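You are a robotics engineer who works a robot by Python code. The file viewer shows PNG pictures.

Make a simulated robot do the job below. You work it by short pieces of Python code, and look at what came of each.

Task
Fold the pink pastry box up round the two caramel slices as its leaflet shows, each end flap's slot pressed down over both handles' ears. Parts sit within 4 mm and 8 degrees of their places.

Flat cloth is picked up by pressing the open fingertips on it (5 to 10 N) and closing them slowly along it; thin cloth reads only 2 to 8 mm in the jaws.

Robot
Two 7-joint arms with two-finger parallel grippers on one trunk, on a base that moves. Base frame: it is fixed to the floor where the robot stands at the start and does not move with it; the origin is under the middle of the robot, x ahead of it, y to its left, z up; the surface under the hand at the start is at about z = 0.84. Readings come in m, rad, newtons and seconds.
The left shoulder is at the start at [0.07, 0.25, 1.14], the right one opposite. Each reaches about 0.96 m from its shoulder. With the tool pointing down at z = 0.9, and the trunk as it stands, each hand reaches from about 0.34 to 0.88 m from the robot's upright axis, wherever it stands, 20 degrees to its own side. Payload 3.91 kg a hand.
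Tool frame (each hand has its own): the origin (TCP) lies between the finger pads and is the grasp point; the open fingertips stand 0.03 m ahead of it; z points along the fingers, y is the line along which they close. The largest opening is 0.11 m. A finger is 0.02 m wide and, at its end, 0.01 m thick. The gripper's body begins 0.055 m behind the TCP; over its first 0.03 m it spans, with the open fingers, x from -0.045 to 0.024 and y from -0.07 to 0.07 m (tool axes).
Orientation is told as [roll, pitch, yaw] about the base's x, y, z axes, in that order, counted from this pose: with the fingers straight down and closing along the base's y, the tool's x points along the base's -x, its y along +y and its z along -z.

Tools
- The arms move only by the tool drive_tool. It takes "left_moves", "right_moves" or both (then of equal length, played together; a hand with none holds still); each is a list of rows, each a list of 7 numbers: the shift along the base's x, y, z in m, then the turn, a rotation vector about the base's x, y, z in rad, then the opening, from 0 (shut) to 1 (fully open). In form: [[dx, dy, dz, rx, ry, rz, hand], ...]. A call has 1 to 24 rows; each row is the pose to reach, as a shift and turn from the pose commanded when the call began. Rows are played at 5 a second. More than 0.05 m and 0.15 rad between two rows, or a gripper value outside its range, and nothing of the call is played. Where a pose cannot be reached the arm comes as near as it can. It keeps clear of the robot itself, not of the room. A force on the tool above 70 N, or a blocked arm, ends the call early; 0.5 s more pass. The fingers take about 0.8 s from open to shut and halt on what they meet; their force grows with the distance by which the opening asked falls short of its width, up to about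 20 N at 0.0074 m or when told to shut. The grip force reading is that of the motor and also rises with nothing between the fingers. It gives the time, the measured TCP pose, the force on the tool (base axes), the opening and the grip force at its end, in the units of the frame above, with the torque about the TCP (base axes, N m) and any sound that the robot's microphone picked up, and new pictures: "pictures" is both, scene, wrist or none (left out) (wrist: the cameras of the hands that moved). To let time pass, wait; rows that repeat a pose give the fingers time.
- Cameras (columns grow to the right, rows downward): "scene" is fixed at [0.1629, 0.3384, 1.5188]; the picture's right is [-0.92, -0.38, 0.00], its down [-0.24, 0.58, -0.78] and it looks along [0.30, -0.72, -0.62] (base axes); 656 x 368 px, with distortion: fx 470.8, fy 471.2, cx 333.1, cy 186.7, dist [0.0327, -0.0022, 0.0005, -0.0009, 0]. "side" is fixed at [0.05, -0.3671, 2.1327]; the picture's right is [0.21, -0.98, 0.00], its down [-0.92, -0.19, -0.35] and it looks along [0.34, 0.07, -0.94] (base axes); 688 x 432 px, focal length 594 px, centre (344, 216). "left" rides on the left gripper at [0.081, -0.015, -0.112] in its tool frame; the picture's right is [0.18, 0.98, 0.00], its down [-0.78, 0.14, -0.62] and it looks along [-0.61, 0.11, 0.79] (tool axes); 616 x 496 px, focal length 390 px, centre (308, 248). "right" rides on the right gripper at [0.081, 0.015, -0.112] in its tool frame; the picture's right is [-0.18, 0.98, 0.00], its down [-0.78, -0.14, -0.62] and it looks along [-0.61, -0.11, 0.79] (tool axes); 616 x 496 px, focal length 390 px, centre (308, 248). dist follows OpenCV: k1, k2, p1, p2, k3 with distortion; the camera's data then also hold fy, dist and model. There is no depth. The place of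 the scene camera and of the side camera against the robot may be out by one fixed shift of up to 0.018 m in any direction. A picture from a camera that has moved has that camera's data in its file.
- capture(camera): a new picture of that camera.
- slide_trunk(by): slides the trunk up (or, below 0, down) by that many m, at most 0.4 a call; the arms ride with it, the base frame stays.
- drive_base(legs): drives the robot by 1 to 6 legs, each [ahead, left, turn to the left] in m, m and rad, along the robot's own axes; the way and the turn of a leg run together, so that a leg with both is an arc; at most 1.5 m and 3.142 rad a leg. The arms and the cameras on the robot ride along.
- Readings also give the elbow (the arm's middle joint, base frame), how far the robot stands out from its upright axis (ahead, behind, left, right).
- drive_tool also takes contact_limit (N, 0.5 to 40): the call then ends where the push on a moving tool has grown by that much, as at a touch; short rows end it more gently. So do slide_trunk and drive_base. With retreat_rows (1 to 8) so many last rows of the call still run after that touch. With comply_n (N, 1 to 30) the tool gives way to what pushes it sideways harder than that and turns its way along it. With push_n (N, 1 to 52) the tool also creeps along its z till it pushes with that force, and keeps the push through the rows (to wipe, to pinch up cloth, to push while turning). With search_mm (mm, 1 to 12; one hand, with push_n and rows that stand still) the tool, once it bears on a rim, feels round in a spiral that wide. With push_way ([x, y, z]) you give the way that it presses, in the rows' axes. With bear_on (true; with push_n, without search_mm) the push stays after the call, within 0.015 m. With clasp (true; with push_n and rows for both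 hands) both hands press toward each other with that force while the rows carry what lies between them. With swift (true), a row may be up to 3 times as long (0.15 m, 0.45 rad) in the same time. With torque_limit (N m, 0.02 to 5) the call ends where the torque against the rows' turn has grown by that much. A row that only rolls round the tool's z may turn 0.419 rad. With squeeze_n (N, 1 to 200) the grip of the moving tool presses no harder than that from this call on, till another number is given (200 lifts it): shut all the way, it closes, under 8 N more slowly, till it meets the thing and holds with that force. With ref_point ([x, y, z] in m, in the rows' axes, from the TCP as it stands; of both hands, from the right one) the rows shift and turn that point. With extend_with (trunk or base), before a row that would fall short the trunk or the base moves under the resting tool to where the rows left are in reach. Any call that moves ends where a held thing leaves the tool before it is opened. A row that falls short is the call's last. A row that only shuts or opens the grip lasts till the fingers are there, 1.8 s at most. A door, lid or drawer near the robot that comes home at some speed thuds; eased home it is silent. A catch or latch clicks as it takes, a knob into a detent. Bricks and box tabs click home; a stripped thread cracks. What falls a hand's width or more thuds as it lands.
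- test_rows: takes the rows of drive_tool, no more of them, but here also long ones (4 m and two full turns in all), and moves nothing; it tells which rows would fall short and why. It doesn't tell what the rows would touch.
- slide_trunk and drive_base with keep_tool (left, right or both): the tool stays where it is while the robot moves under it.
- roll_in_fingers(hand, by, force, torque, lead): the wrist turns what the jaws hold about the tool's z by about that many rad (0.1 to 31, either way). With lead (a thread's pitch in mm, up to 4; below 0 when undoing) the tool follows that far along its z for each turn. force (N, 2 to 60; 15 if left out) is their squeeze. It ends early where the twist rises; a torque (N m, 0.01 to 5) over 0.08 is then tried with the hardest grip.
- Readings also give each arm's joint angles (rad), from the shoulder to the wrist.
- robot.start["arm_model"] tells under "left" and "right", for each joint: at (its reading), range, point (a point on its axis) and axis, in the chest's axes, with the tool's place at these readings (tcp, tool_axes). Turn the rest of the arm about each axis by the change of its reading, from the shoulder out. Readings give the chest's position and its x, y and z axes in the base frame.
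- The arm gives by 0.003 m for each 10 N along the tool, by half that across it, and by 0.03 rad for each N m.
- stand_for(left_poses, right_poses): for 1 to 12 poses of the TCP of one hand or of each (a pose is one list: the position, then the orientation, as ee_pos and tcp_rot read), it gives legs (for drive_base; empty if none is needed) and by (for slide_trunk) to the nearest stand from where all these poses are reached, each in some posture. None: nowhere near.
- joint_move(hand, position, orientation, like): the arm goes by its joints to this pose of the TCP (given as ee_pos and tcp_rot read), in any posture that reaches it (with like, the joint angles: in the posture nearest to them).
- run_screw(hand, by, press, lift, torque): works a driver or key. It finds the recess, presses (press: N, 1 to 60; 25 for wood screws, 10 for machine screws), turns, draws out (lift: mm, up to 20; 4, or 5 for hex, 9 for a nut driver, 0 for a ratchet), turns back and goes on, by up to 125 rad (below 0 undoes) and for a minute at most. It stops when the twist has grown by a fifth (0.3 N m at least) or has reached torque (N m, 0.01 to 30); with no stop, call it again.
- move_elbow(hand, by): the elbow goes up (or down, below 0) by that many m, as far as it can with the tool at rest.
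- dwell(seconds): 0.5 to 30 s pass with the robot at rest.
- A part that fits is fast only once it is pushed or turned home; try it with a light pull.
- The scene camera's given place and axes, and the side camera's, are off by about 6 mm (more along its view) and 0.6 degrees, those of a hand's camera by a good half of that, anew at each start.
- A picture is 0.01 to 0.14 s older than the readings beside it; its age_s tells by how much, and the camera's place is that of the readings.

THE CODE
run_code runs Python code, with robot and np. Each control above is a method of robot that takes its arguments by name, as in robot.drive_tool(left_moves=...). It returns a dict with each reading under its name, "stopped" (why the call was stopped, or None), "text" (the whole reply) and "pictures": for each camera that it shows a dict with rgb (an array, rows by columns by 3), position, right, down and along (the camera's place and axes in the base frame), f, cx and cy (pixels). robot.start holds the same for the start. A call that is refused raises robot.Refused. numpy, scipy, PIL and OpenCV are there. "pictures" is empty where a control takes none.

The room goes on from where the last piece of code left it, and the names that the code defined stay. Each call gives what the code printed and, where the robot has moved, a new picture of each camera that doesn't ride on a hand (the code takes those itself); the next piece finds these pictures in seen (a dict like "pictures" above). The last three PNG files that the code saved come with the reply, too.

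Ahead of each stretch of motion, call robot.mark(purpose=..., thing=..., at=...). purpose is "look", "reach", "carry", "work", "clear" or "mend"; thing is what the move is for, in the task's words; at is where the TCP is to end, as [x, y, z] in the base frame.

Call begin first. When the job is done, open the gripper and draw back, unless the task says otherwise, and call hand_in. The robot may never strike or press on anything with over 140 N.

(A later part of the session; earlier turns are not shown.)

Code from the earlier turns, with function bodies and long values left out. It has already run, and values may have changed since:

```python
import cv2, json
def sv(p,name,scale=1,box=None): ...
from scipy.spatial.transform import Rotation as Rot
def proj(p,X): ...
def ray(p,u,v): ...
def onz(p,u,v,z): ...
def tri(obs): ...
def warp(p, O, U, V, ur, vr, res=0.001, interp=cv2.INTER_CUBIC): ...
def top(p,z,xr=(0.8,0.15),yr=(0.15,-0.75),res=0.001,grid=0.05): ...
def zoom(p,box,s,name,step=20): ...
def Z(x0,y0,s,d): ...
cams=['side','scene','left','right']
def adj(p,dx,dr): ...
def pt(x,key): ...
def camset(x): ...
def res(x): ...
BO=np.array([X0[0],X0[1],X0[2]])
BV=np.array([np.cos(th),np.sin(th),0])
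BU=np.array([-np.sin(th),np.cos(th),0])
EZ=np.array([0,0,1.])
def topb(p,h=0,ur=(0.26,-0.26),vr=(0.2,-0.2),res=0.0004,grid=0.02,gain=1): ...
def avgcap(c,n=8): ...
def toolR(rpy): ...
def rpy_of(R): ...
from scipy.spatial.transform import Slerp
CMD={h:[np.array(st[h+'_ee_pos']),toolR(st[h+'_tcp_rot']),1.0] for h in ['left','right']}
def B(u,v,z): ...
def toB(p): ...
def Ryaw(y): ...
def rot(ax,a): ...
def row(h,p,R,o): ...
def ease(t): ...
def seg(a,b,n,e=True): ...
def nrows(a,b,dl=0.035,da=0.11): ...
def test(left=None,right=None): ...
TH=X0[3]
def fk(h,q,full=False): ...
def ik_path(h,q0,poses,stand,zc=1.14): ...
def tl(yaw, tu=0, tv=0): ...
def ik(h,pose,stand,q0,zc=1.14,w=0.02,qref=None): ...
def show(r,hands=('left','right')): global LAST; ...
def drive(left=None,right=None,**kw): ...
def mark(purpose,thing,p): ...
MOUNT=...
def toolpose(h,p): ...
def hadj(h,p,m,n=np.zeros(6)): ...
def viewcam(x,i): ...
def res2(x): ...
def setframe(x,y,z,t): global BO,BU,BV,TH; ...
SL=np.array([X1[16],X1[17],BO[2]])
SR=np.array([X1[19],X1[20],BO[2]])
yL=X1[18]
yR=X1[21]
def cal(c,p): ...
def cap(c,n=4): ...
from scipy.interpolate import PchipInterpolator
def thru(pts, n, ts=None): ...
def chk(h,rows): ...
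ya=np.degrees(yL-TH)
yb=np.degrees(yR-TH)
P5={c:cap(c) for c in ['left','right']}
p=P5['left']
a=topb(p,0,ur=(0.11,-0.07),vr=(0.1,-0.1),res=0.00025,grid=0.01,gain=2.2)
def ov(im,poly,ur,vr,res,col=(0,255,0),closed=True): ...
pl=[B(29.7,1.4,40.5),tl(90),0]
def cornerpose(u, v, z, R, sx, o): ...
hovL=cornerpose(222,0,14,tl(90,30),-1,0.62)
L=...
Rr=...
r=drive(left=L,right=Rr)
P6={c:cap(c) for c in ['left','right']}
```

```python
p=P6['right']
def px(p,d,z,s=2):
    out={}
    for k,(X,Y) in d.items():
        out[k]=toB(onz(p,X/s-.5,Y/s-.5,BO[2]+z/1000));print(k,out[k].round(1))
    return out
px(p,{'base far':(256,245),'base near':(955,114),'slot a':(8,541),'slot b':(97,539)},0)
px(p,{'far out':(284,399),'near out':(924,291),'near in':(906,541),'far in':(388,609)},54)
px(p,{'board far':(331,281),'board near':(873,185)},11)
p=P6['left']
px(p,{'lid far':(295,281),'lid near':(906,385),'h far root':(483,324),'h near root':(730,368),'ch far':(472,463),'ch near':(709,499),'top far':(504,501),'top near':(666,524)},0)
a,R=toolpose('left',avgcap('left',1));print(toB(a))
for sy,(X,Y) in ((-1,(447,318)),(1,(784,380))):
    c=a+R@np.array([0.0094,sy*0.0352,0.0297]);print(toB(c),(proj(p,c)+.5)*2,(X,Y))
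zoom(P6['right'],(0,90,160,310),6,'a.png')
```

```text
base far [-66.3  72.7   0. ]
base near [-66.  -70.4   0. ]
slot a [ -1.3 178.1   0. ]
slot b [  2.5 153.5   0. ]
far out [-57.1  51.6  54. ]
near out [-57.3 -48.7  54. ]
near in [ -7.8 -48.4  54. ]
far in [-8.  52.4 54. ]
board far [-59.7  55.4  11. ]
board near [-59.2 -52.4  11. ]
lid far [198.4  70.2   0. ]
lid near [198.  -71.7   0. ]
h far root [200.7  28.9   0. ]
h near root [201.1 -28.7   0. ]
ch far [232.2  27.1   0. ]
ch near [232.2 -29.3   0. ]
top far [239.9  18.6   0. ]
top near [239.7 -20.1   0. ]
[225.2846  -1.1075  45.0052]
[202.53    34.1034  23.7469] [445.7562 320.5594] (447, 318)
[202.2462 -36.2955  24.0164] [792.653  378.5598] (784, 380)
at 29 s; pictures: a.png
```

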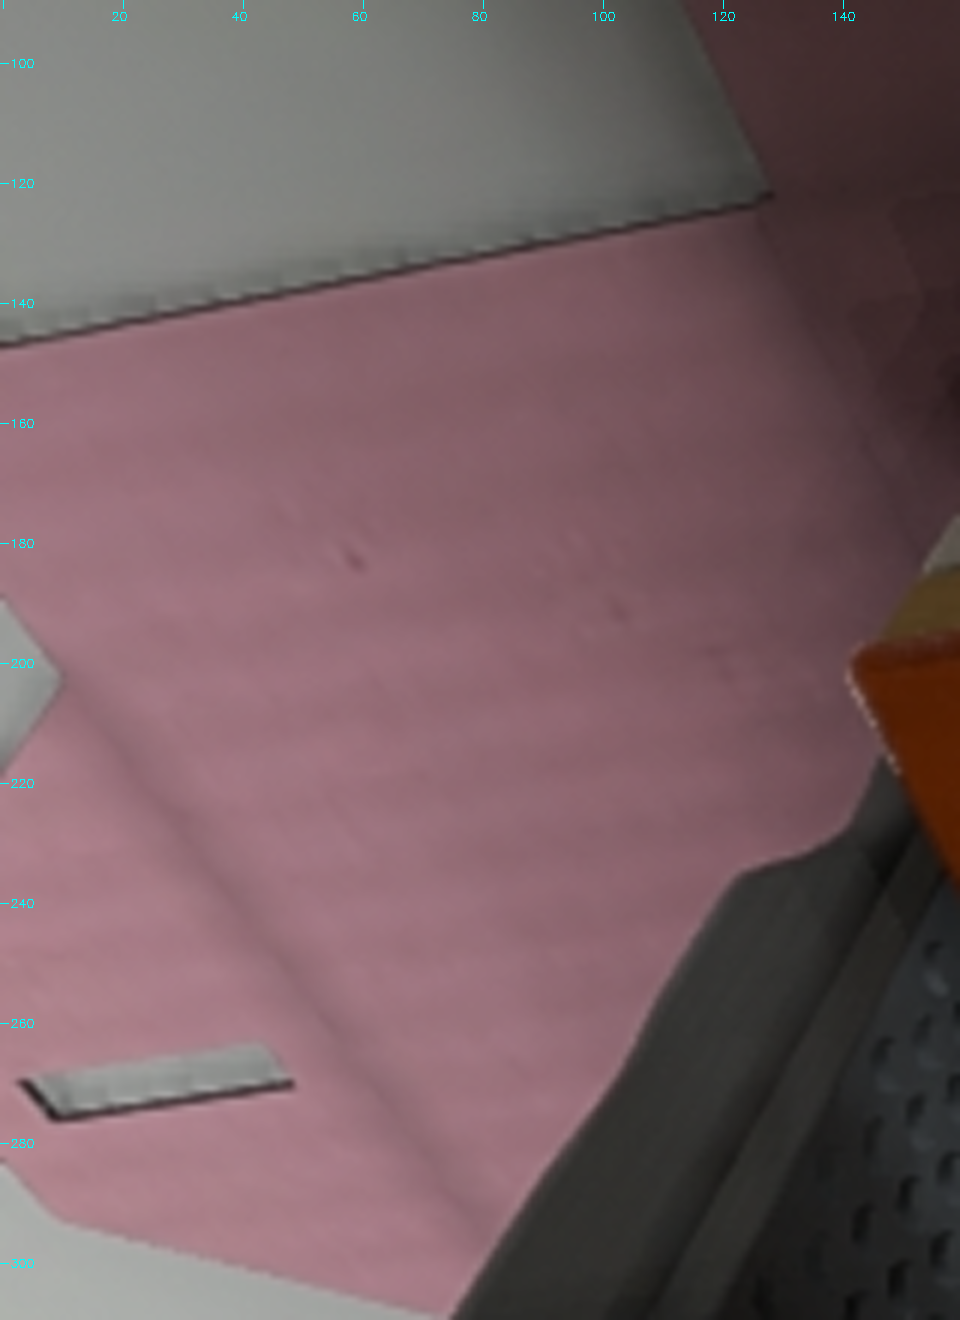

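```python
pr=[B(-30.6,1.1,41.3),tl(90),0]
mark('carry','right caramel slice',pr[0])
r=drive(right=[[B(-30.9,1.2,46),tl(90),0],[B(-30.6,1.1,43),tl(90),0],pr,pr])
assert not r['stopped']
r=drive(right=[[pr[0],pr[1],1.0]])
hovR2=cornerpose(-222,0,30,tl(90,-30),1,0.62)
Rr=thru([CMD['right'],[B(-31,1,80),tl(90),1],[B(-55,1,103),tl(90,-2),1],[B(-130,0,100),tl(90,-14),0.9],[hovR2[0]+0.012*EZ+0.012*BU,tl(90,-28),0.64],hovR2],18,[0,0.15,0.3,0.55,0.87,1])
print(chk('right',Rr),test(None,Rr))
mark('reach','right handle of the box',cornerpose(-222,0,0,tl(90,-30),1,0.62)[0])
r=drive(right=Rr)
P7={c:cap(c,6) for c in cams}
sv(P7['right'],'a.png',2)
sv(topb(P7['side'],43.5/1000,ur=(0.12,-0.12),vr=(0.1,-0.1),res=0.00025,grid=0.01,gain=1.5),'b.png')
```

```text
t 29.9 stopped: None
right B [-31.3   0.   41.3] z [ 0.001 -0.004 -1.   ] y [ 0.001 -1.     0.004] F [-0.03 -0.09 -0.8 ] T [0.003 0.041 0.01 ] w 0.0998 g 4.0 q [ 1.67  0.37 -1.83  1.69  1.64 -1.34 -0.28]
  > right joints allow a turn about the tool's z of: [3.316, -2.618]
   right err [-0.7 -1.1 -0. ] [ 0.004  0.001 -0.001]
t 30.5 stopped: None
right B [-31.    0.2  41.6] z [ 0.001 -0.004 -1.   ] y [ 0.001 -1.     0.004] F [-0.29 -0.54  0.7 ] T [-0.022 -0.003  0.01 ] w 0.1098 g 0.0 q [ 1.67  0.37 -1.83  1.68  1.64 -1.34 -0.28]
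  > left_mean force: [0.06, 0.2, 0.16]
  > right_mean force: [-0.18, 0.13, -0.21]
  > right joints allow a turn about the tool's z of: [3.316, -2.618]
   right err [-0.4 -0.9  0.3] [ 0.004  0.001 -0.001]
[0.018 0.047] every row is in reach
t 35.2 stopped: None
right B [-228.2   -1.3   62.4] z [ 0.499 -0.004 -0.866] y [-0.003 -1.     0.003] F [-0.09  0.03 -0.7 ] T [ 0.016 -0.016 -0.03 ] w 0.0682 g 0.1 q [ 1.53  1.01 -1.66  1.82  1.92 -1.09 -0.88]
  > right joints allow a turn about the tool's z of: [4.189, -2.094]
   right err [ 0.5 -1.3  2. ] [ 0.003 -0.001  0.003]
at 35 s; pictures: scene, side, a.png, b.png
```

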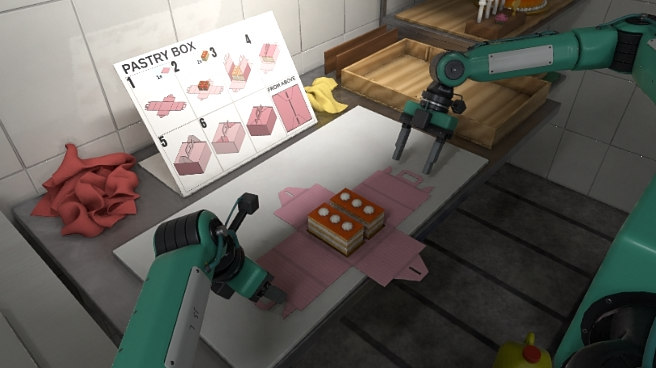

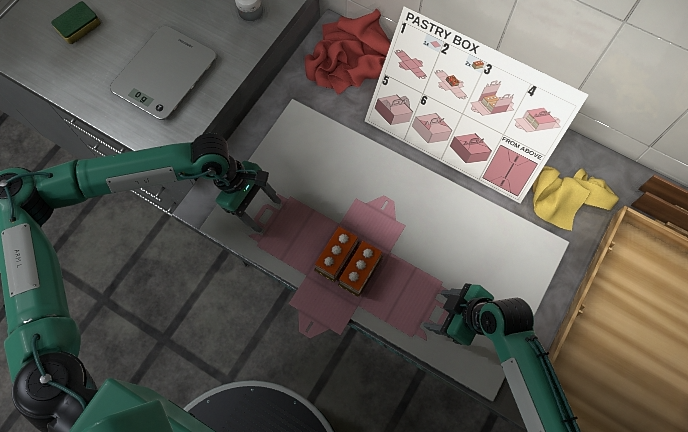

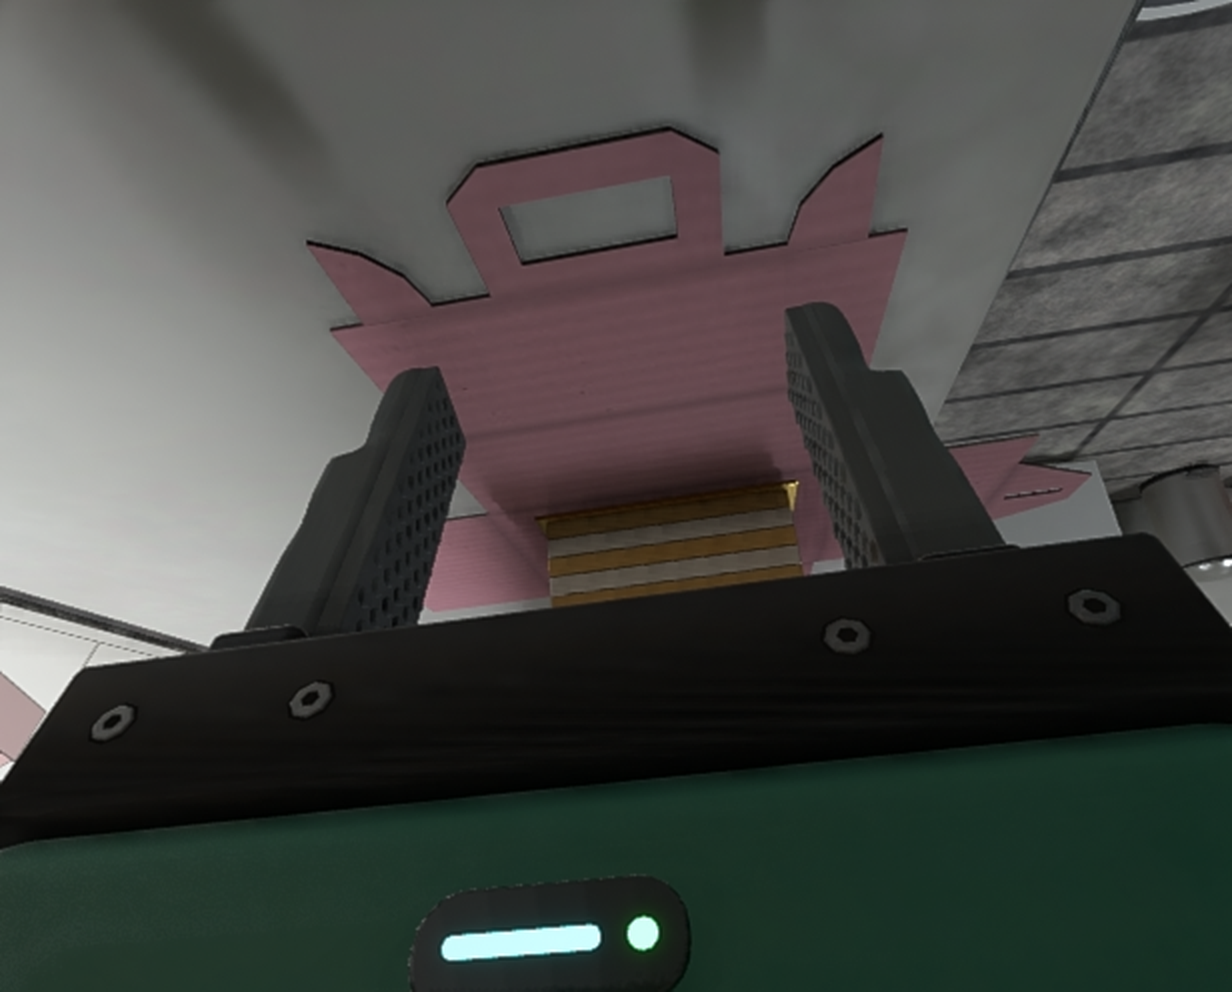

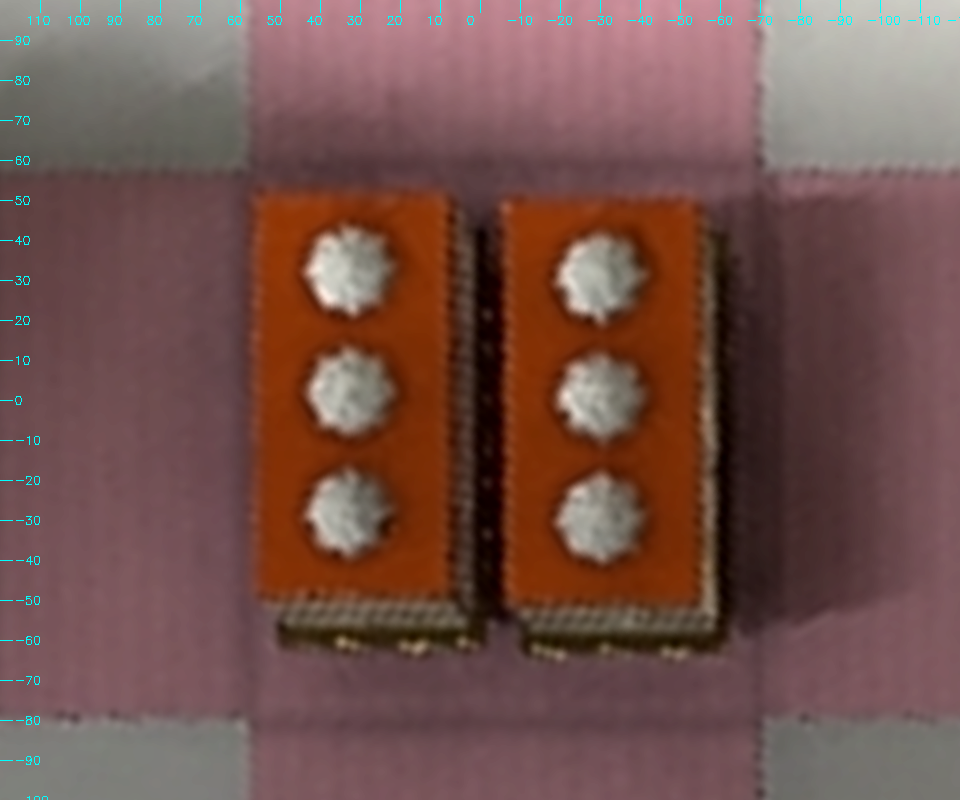

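```python
RLp=tl(90,30)
t1=cornerpose(223,0,2,RLp,-1,0.60)
mark('reach','left handle of the box',cornerpose(222,0,-1,RLp,-1,0.6)[0])
r=drive(left=seg(CMD['left'],t1,3))
r=drive(left=[t1]*6,push_n=4,push_way=[0,0,-1])
def corner(r,h,sx):
    return toB(np.array(r[h+'_ee_pos'])+toolR(r[h+'_tcp_rot'])@np.array([sx*0.0094,0,0.0297]))
print('corner',corner(r,'left',-1))
sv(cap('left'),'a.png',2)
```

```text
t 36.3 stopped: None
left B [228.5  -1.9  31.9] z [-0.499  0.003 -0.867] y [-0.005 -1.    -0.001] F [0.22 0.03 0.3 ] T [-0.003 -0.009 -0.02 ] w 0.0671 g 0.1 q [ 1.27  1.   -1.4   1.82 -1.37  1.16 -0.84]
  > left joints allow a turn about the tool's z of: [2.094, -3.84]
   left err [-1.2 -1.9 -0.5] [-0.001  0.002  0.005]
t 37.6 stopped: None
left B [227.7  -0.8  30. ] z [-0.499  0.002 -0.867] y [-0.003 -1.     0.   ] F [0.26 1.39 4.1 ] T [ 0.038 -0.013 -0.03 ] w 0.0663 g 0.0 q [ 1.26  1.   -1.4   1.82 -1.37  1.16 -0.85]
  > left_mean force: [-0.1, 0.01, 2.4]
  > right_mean force: [0.26, -0.04, -0.25]
  > left joints allow a turn about the tool's z of: [2.094, -3.84]
   left err [-2.  -0.8 -2.4] [0.    0.002 0.003]
corner [220.9992  -0.8181  -0.4548]
at 38 s; pictures: scene, side, a.png
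```

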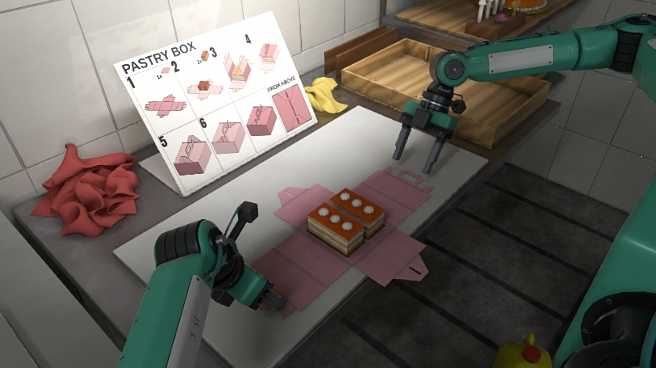

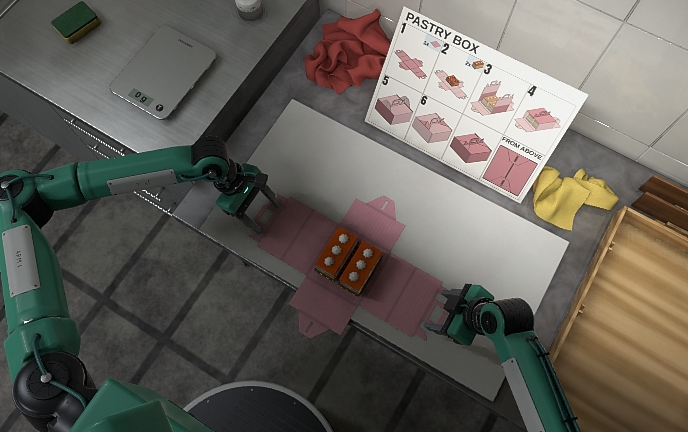

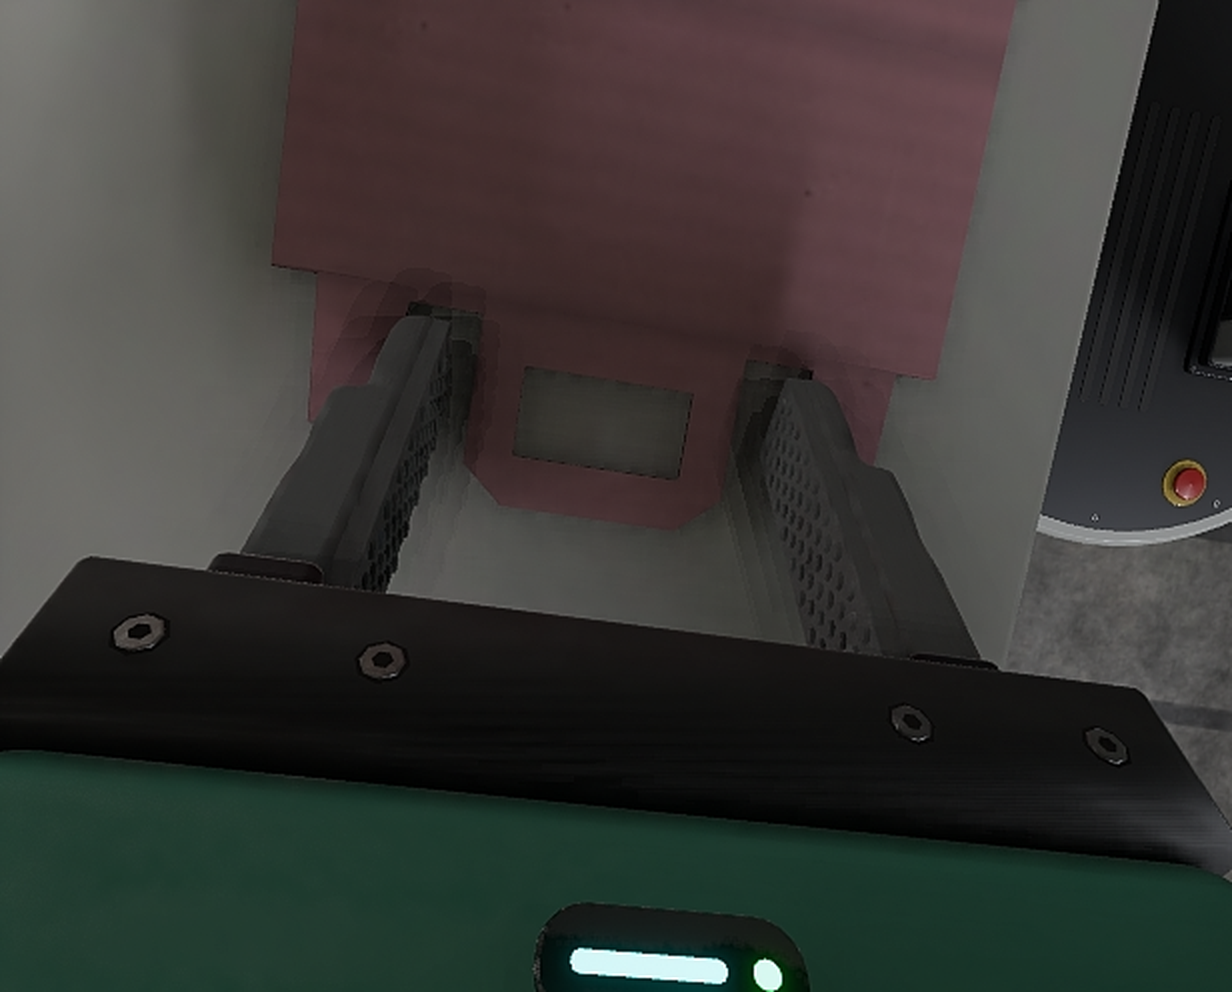

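```python
c=CMD['left']
r=drive(left=[[c[0],c[1],0.46]],squeeze_n=7)
print('corner',corner(r,'left',-1))
sv(cap('left'),'a.png',2)
```

```text
t 39.0 stopped: None
left B [227.4  -1.   29.9] z [-0.502  0.001 -0.865] y [-0.004 -1.     0.001] F [ 1.32 -0.77  5.  ] T [ 0.006 -0.013  0.   ] w 0.0554 g 5.6 q [ 1.26  1.   -1.4   1.81 -1.37  1.16 -0.85]
  > left_mean force: [0.15, 0.55, 4.37]
  > right_mean force: [-0.07, -0.06, 0.17]
  > left joints allow a turn about the tool's z of: [2.094, -3.84]
   left err [-0.3 -0.1 -0.1] [ 0.001 -0.004  0.   ]
corner [220.6237  -0.9655  -0.5279]
at 39 s; pictures: scene, side, a.png
```

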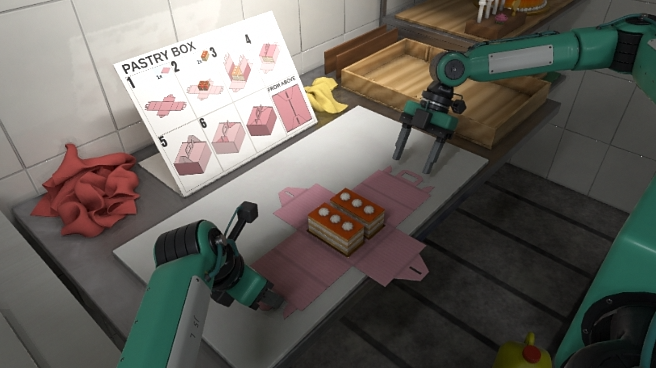

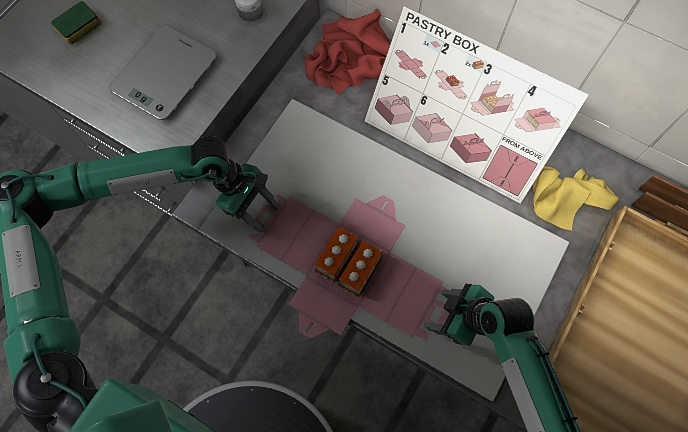

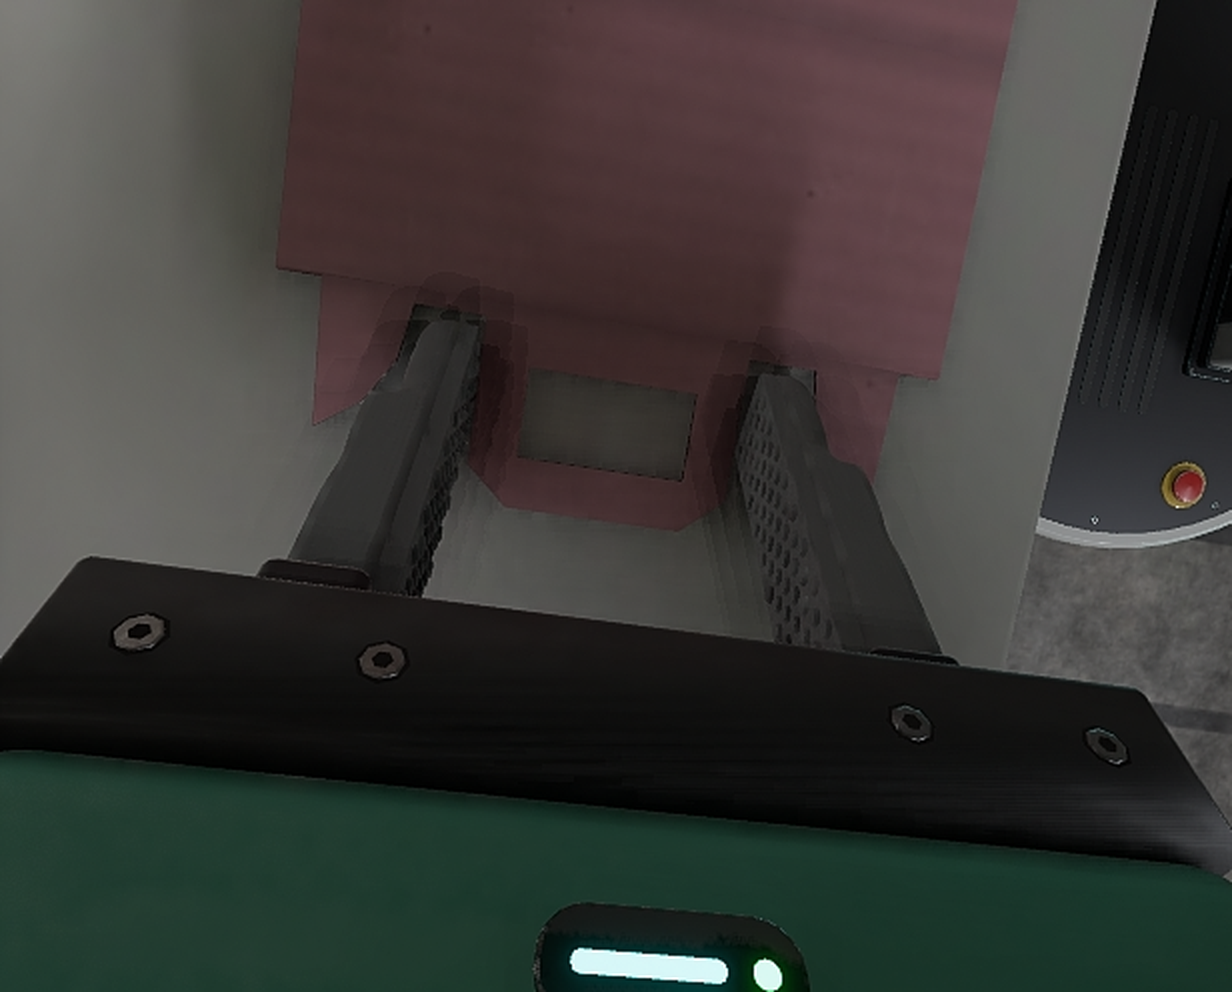

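```python
def arcL(a,rad,tilt,v=-1.0,o=0.46):
    a=np.radians(a);return cornerpose(66.2+rad*np.cos(a),v,-0.6+rad*np.sin(a),tl(90,tilt),-1,o)
L=[arcL(a,154.4-1.4*a/30,30-a) for a in (1,3,6,10,14,18,22,26,29,30)]
L+=[L[-1]]*2
print(chk('left',L))
mark('work','left wall of the box',L[-1][0])
r=drive(left=L)
print('corner',corner(r,'left',-1))
P8={c:cap(c) for c in cams}
sv(P8['left'],'a.png',2);zoom(P8['scene'],(180,150,440,350),4,'b.png')
```

```text
[0.011 0.07 ]
t 40.8 stopped: stopped in row 7 (left hand): the held thing left the tool; the commanded pose is now the measured one
left B [214.2  -0.4  70.1] z [-0.255 -0.003 -0.967] y [ 0.004 -1.     0.002] F [-0.25  0.19  0.2 ] T [ 0.006 -0.013 -0.01 ] w 0.0539 g 1.0 q [ 1.42  0.9  -1.44  1.85 -1.51  1.39 -0.64]
  > left joints allow a turn about the tool's z of: [2.269, -3.665]
  > stopped in row 7 (left hand): the held thing left the tool; the commanded pose is now the measured one
   left err [ 24.9   0.6 -35.5] [ 0.002 -0.258 -0.004]
corner [215.7024  -0.4295  38.9615]
at 41 s; pictures: scene, side, a.png, b.png
```

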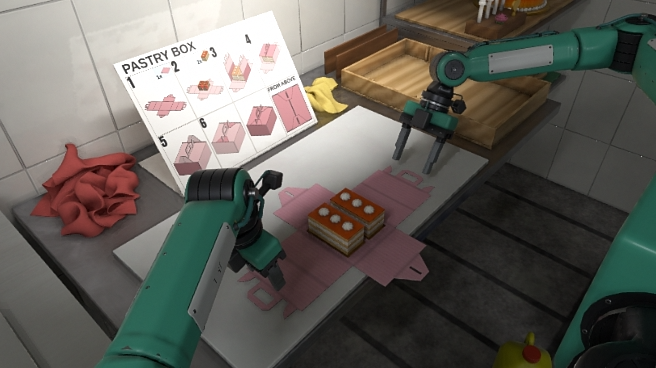

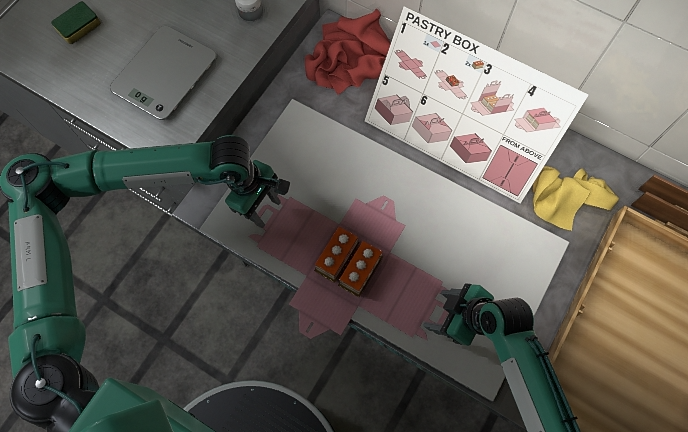

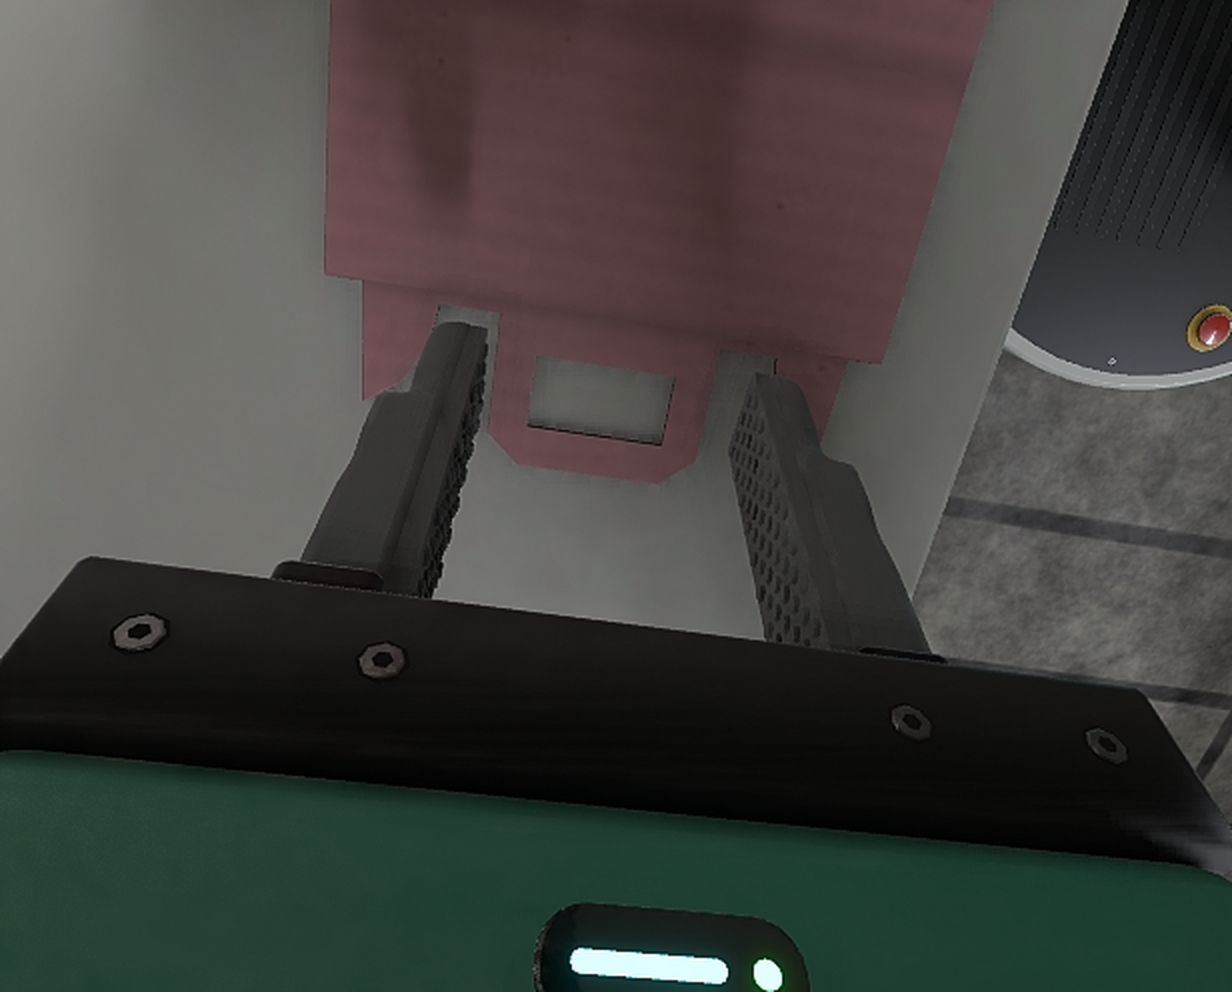

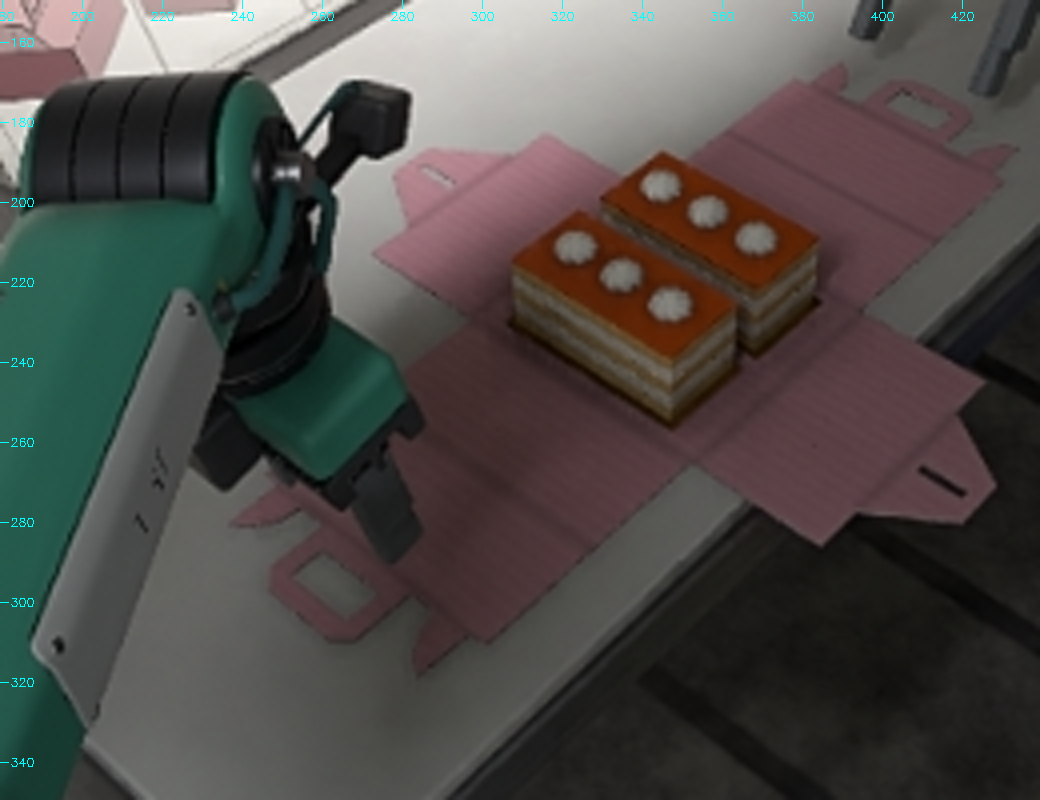

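```python
px(P8['left'],{'lid far':(324,274),'lid near':(882,363),'h far root':(500,313),'h near root':(720,350),'ch far':(488,431),'ch near':(695,462),'top far':(517,463),'top near':(658,484),'ear far':(362,400)},0)
d=np.abs(P8['scene']['rgb'].astype(int)-P7['scene']['rgb'].astype(int)).sum(2)
zoom(np.clip(np.dstack([d]*3)*3,0,255).astype(np.uint8),(180,150,440,350),4,'a.png')
sv(topb(P8['scene'],gain=1.6),'b.png')
```

```text
lid far [198.9  69.1   0. ]
lid near [197.7 -72.7   0. ]
h far root [201.2  26.5   0. ]
h near root [201.3 -29.9   0. ]
ch far [232.3  26.    0. ]
ch near [232.3 -30.1   0. ]
top far [240.1  17.4   0. ]
top near [240.2 -21.3   0. ]
ear far [229.   58.7   0. ]
at 41 s; pictures: a.png, b.png
```

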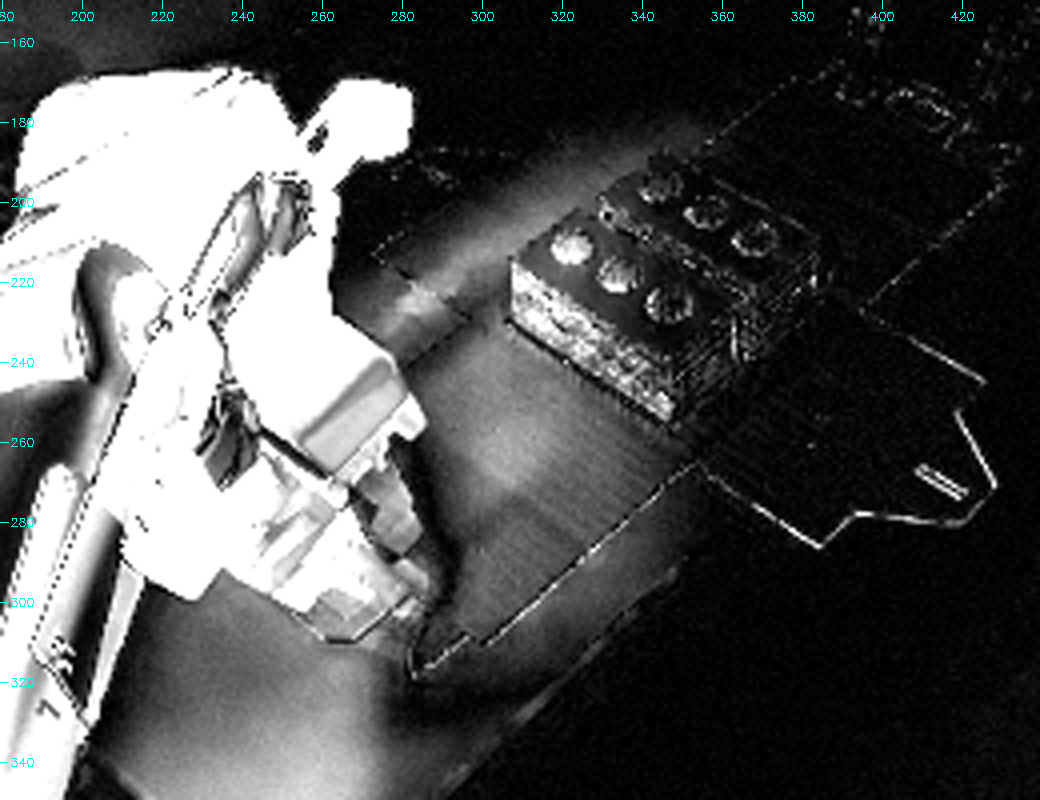

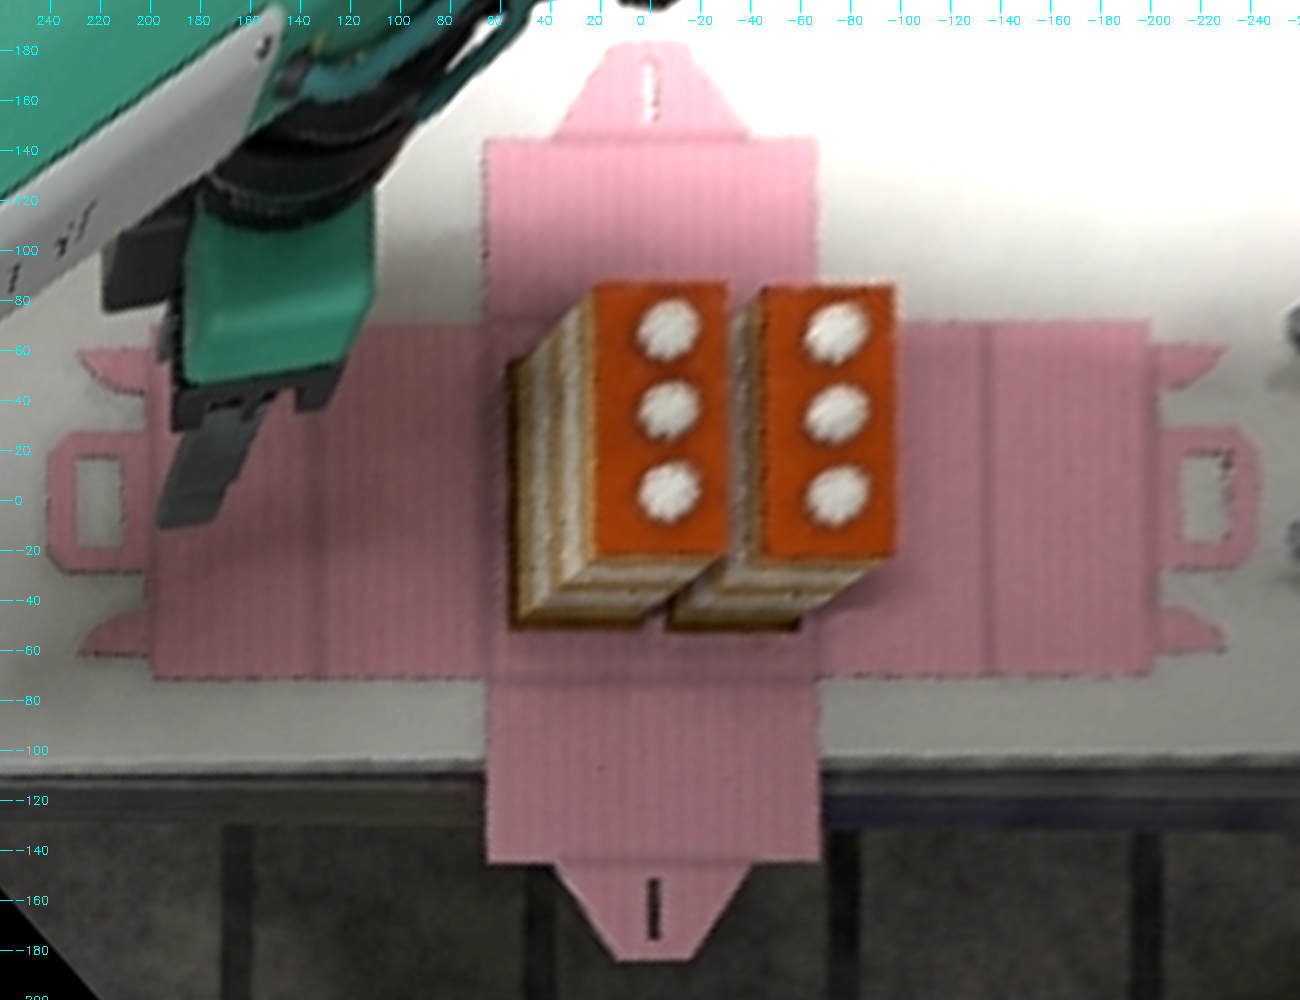

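```python
def capr(h,n=4):
    # hand picture placed at the commanded pose, so that what it measures is relative to the hand
    p=avgcap(h,n);a,R=CMD[h][0],CMD[h][1]
    q=dict(p);q['position']=a+R@MOUNT[h][0];M=(R@MOUNT[h][1].T).T
    q['right'],q['down'],q['along']=M
    return cal(h,q)
p=capr('left')
o=px(p,{'ch far':(488,431),'ch near':(695,462),'top far':(517,463),'top near':(658,484),'lid far':(324,274),'lid near':(882,363)},0)
vc=np.mean([q[1] for q in o.values()]);print(vc)
Rv=tl(89.7,0)
t1=[B(221.5,vc,31.5),Rv,0.57]
mid=[B(221,vc,42),tl(89.7,2),0.57]
mark('mend','left handle of the box',B(221.5,vc,29))
r=drive(left=thru([CMD['left'],mid,t1],6,[0,0.6,1]))
r=drive(left=[t1]*6,push_n=5,push_way=[0,0,-1])
sv(cap('left'),'a.png',2)
```

```text
ch far [233.9  27.1   0. ]
ch near [234.  -29.3   0. ]
top far [241.7  18.5   0. ]
top near [241.9 -20.5   0. ]
lid far [200.3  70.4   0. ]
lid near [199.3 -72.1   0. ]
-0.988562154258067
t 43.3 stopped: None
left B [222.7  -0.9  30.7] z [-0.009 -0.001 -1.   ] y [ 0.004 -1.     0.001] F [ 0.    0.32 -0.1 ] T [-0.009  0.003 -0.03 ] w 0.0622 g 0.1 q [ 1.43  0.82 -1.55  1.84 -1.68  1.51 -0.55]
  > left joints allow a turn about the tool's z of: [2.443, -3.491]
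   left err [ 1.2  0.1 -0.8] [ 0.001 -0.009  0.001]
t 44.7 stopped: None
left B [221.9  -1.3  28.7] z [-0.007 -0.001 -1.   ] y [ 0.004 -1.     0.001] F [-0.58 -1.07  4.5 ] T [0.076 0.069 0.04 ] w 0.0623 g 0.6 q [ 1.43  0.82 -1.55  1.84 -1.68  1.51 -0.55]
  > left_mean force: [-0.81, -0.02, 4.61]
  > right_mean force: [-0.02, -0.14, -0.11]
  > left joints allow a turn about the tool's z of: [2.443, -3.491]
   left err [ 0.4 -0.3 -2.8] [ 0.001 -0.007  0.001]
at 45 s; pictures: scene, side, a.png
```

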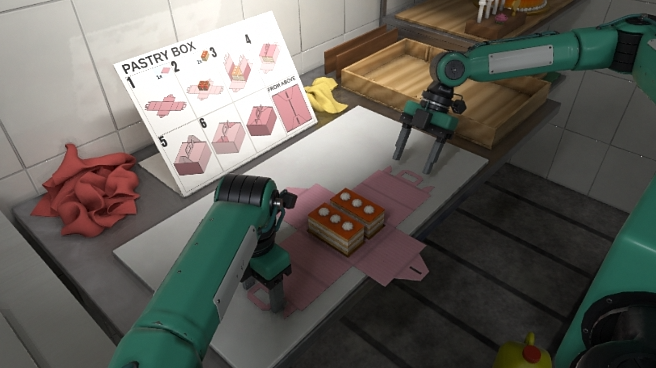

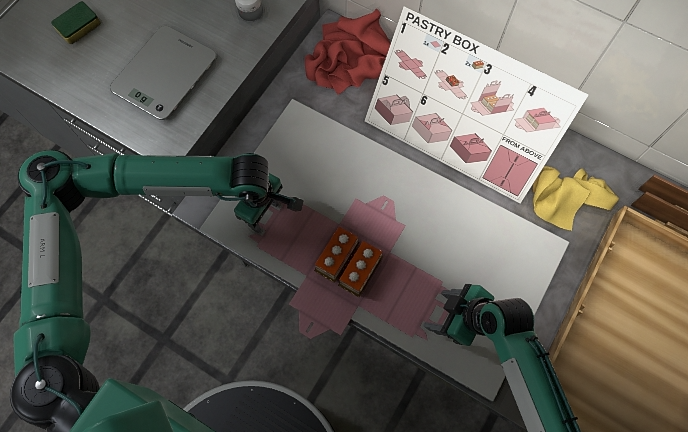

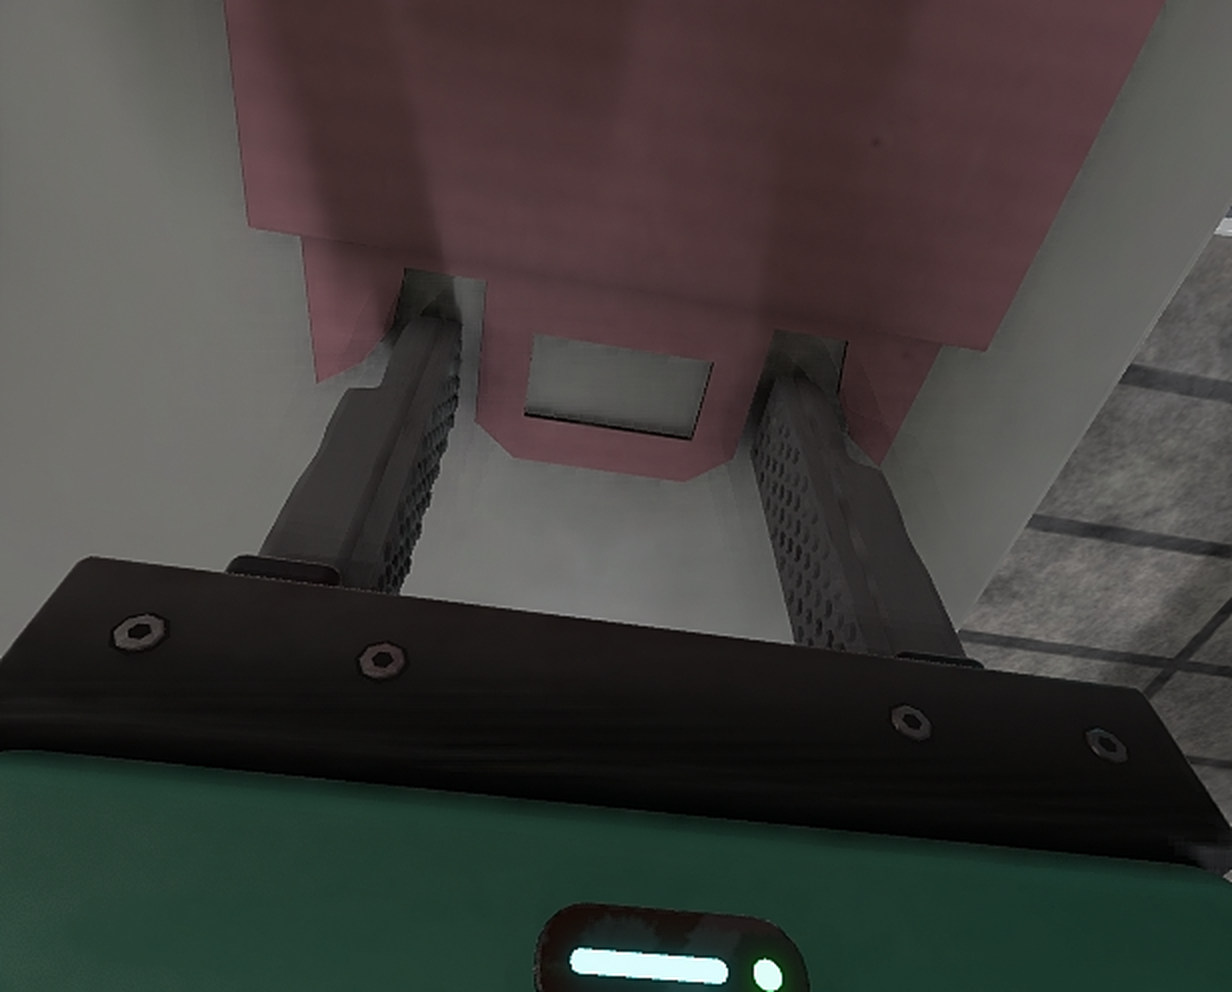

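```python
c=CMD['left']
r=drive(left=[[c[0],c[1],0.46]],squeeze_n=6)
def swing(pose,u0,z0,a,dr=0,side=1):
    # turn a pose about a crease along v at (u0,z0) by a degrees (positive = up and inward)
    Q=rot(BV,side*np.radians(a));c=B(u0,0,z0)
    d=pose[0]-c
    return [c+Q@(d+side*BU*dr/1000),Q@pose[1],pose[2]]
base=[c[0].copy(),c[1].copy(),0.46]
L=[swing(base,66.2,-0.3,a,-0.6*a/30) for a in (0.7,2.5,6,11,16,21,26,29,30)]
print(chk('left',L),test(L+[swing(base,66.2,-0.3,a) for a in (45,60,70)]))
if 0.053<r['left_grip_width']<0.058:
    mark('work','left wall of the box',L[-1][0])
    r=drive(left=L)
P8={c:cap(c,1) for c in ['left']}
sv(P8['left'],'a.png',2)
```

```text
t 45.7 stopped: None
left B [222.   -0.9  28.6] z [-0.003 -0.    -1.   ] y [ 0.002 -1.     0.   ] F [0.42 1.23 3.8 ] T [ 0.032  0.031 -0.03 ] w 0.0557 g 5.3 q [ 1.43  0.82 -1.55  1.84 -1.69  1.51 -0.54]
  > left_mean force: [-0.42, 0.08, 4.26]
  > right_mean force: [-0.27, 0.33, -0.16]
  > left joints allow a turn about the tool's z of: [2.443, -3.491]
   left err [ 0.1  0.4 -0.1] [-0.001  0.004  0.002]
[0.014 0.087] every row is in reach
t 48.0 stopped: None
left B [184.5   0.4 101.4] z [ 0.499 -0.002 -0.866] y [-0.    -1.     0.002] F [-0.66 -0.09  0.1 ] T [ 0.006 -0.013  0.03 ] w 0.0555 g 5.8 q [ 1.78  0.49 -1.87  1.77 -1.61  1.84 -0.34]
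  > left joints allow a turn about the tool's z of: [2.618, -3.316]
   left err [-1.6  1.8 -1. ] [-0.001  0.006  0.003]
at 48 s; pictures: scene, side, a.png
```

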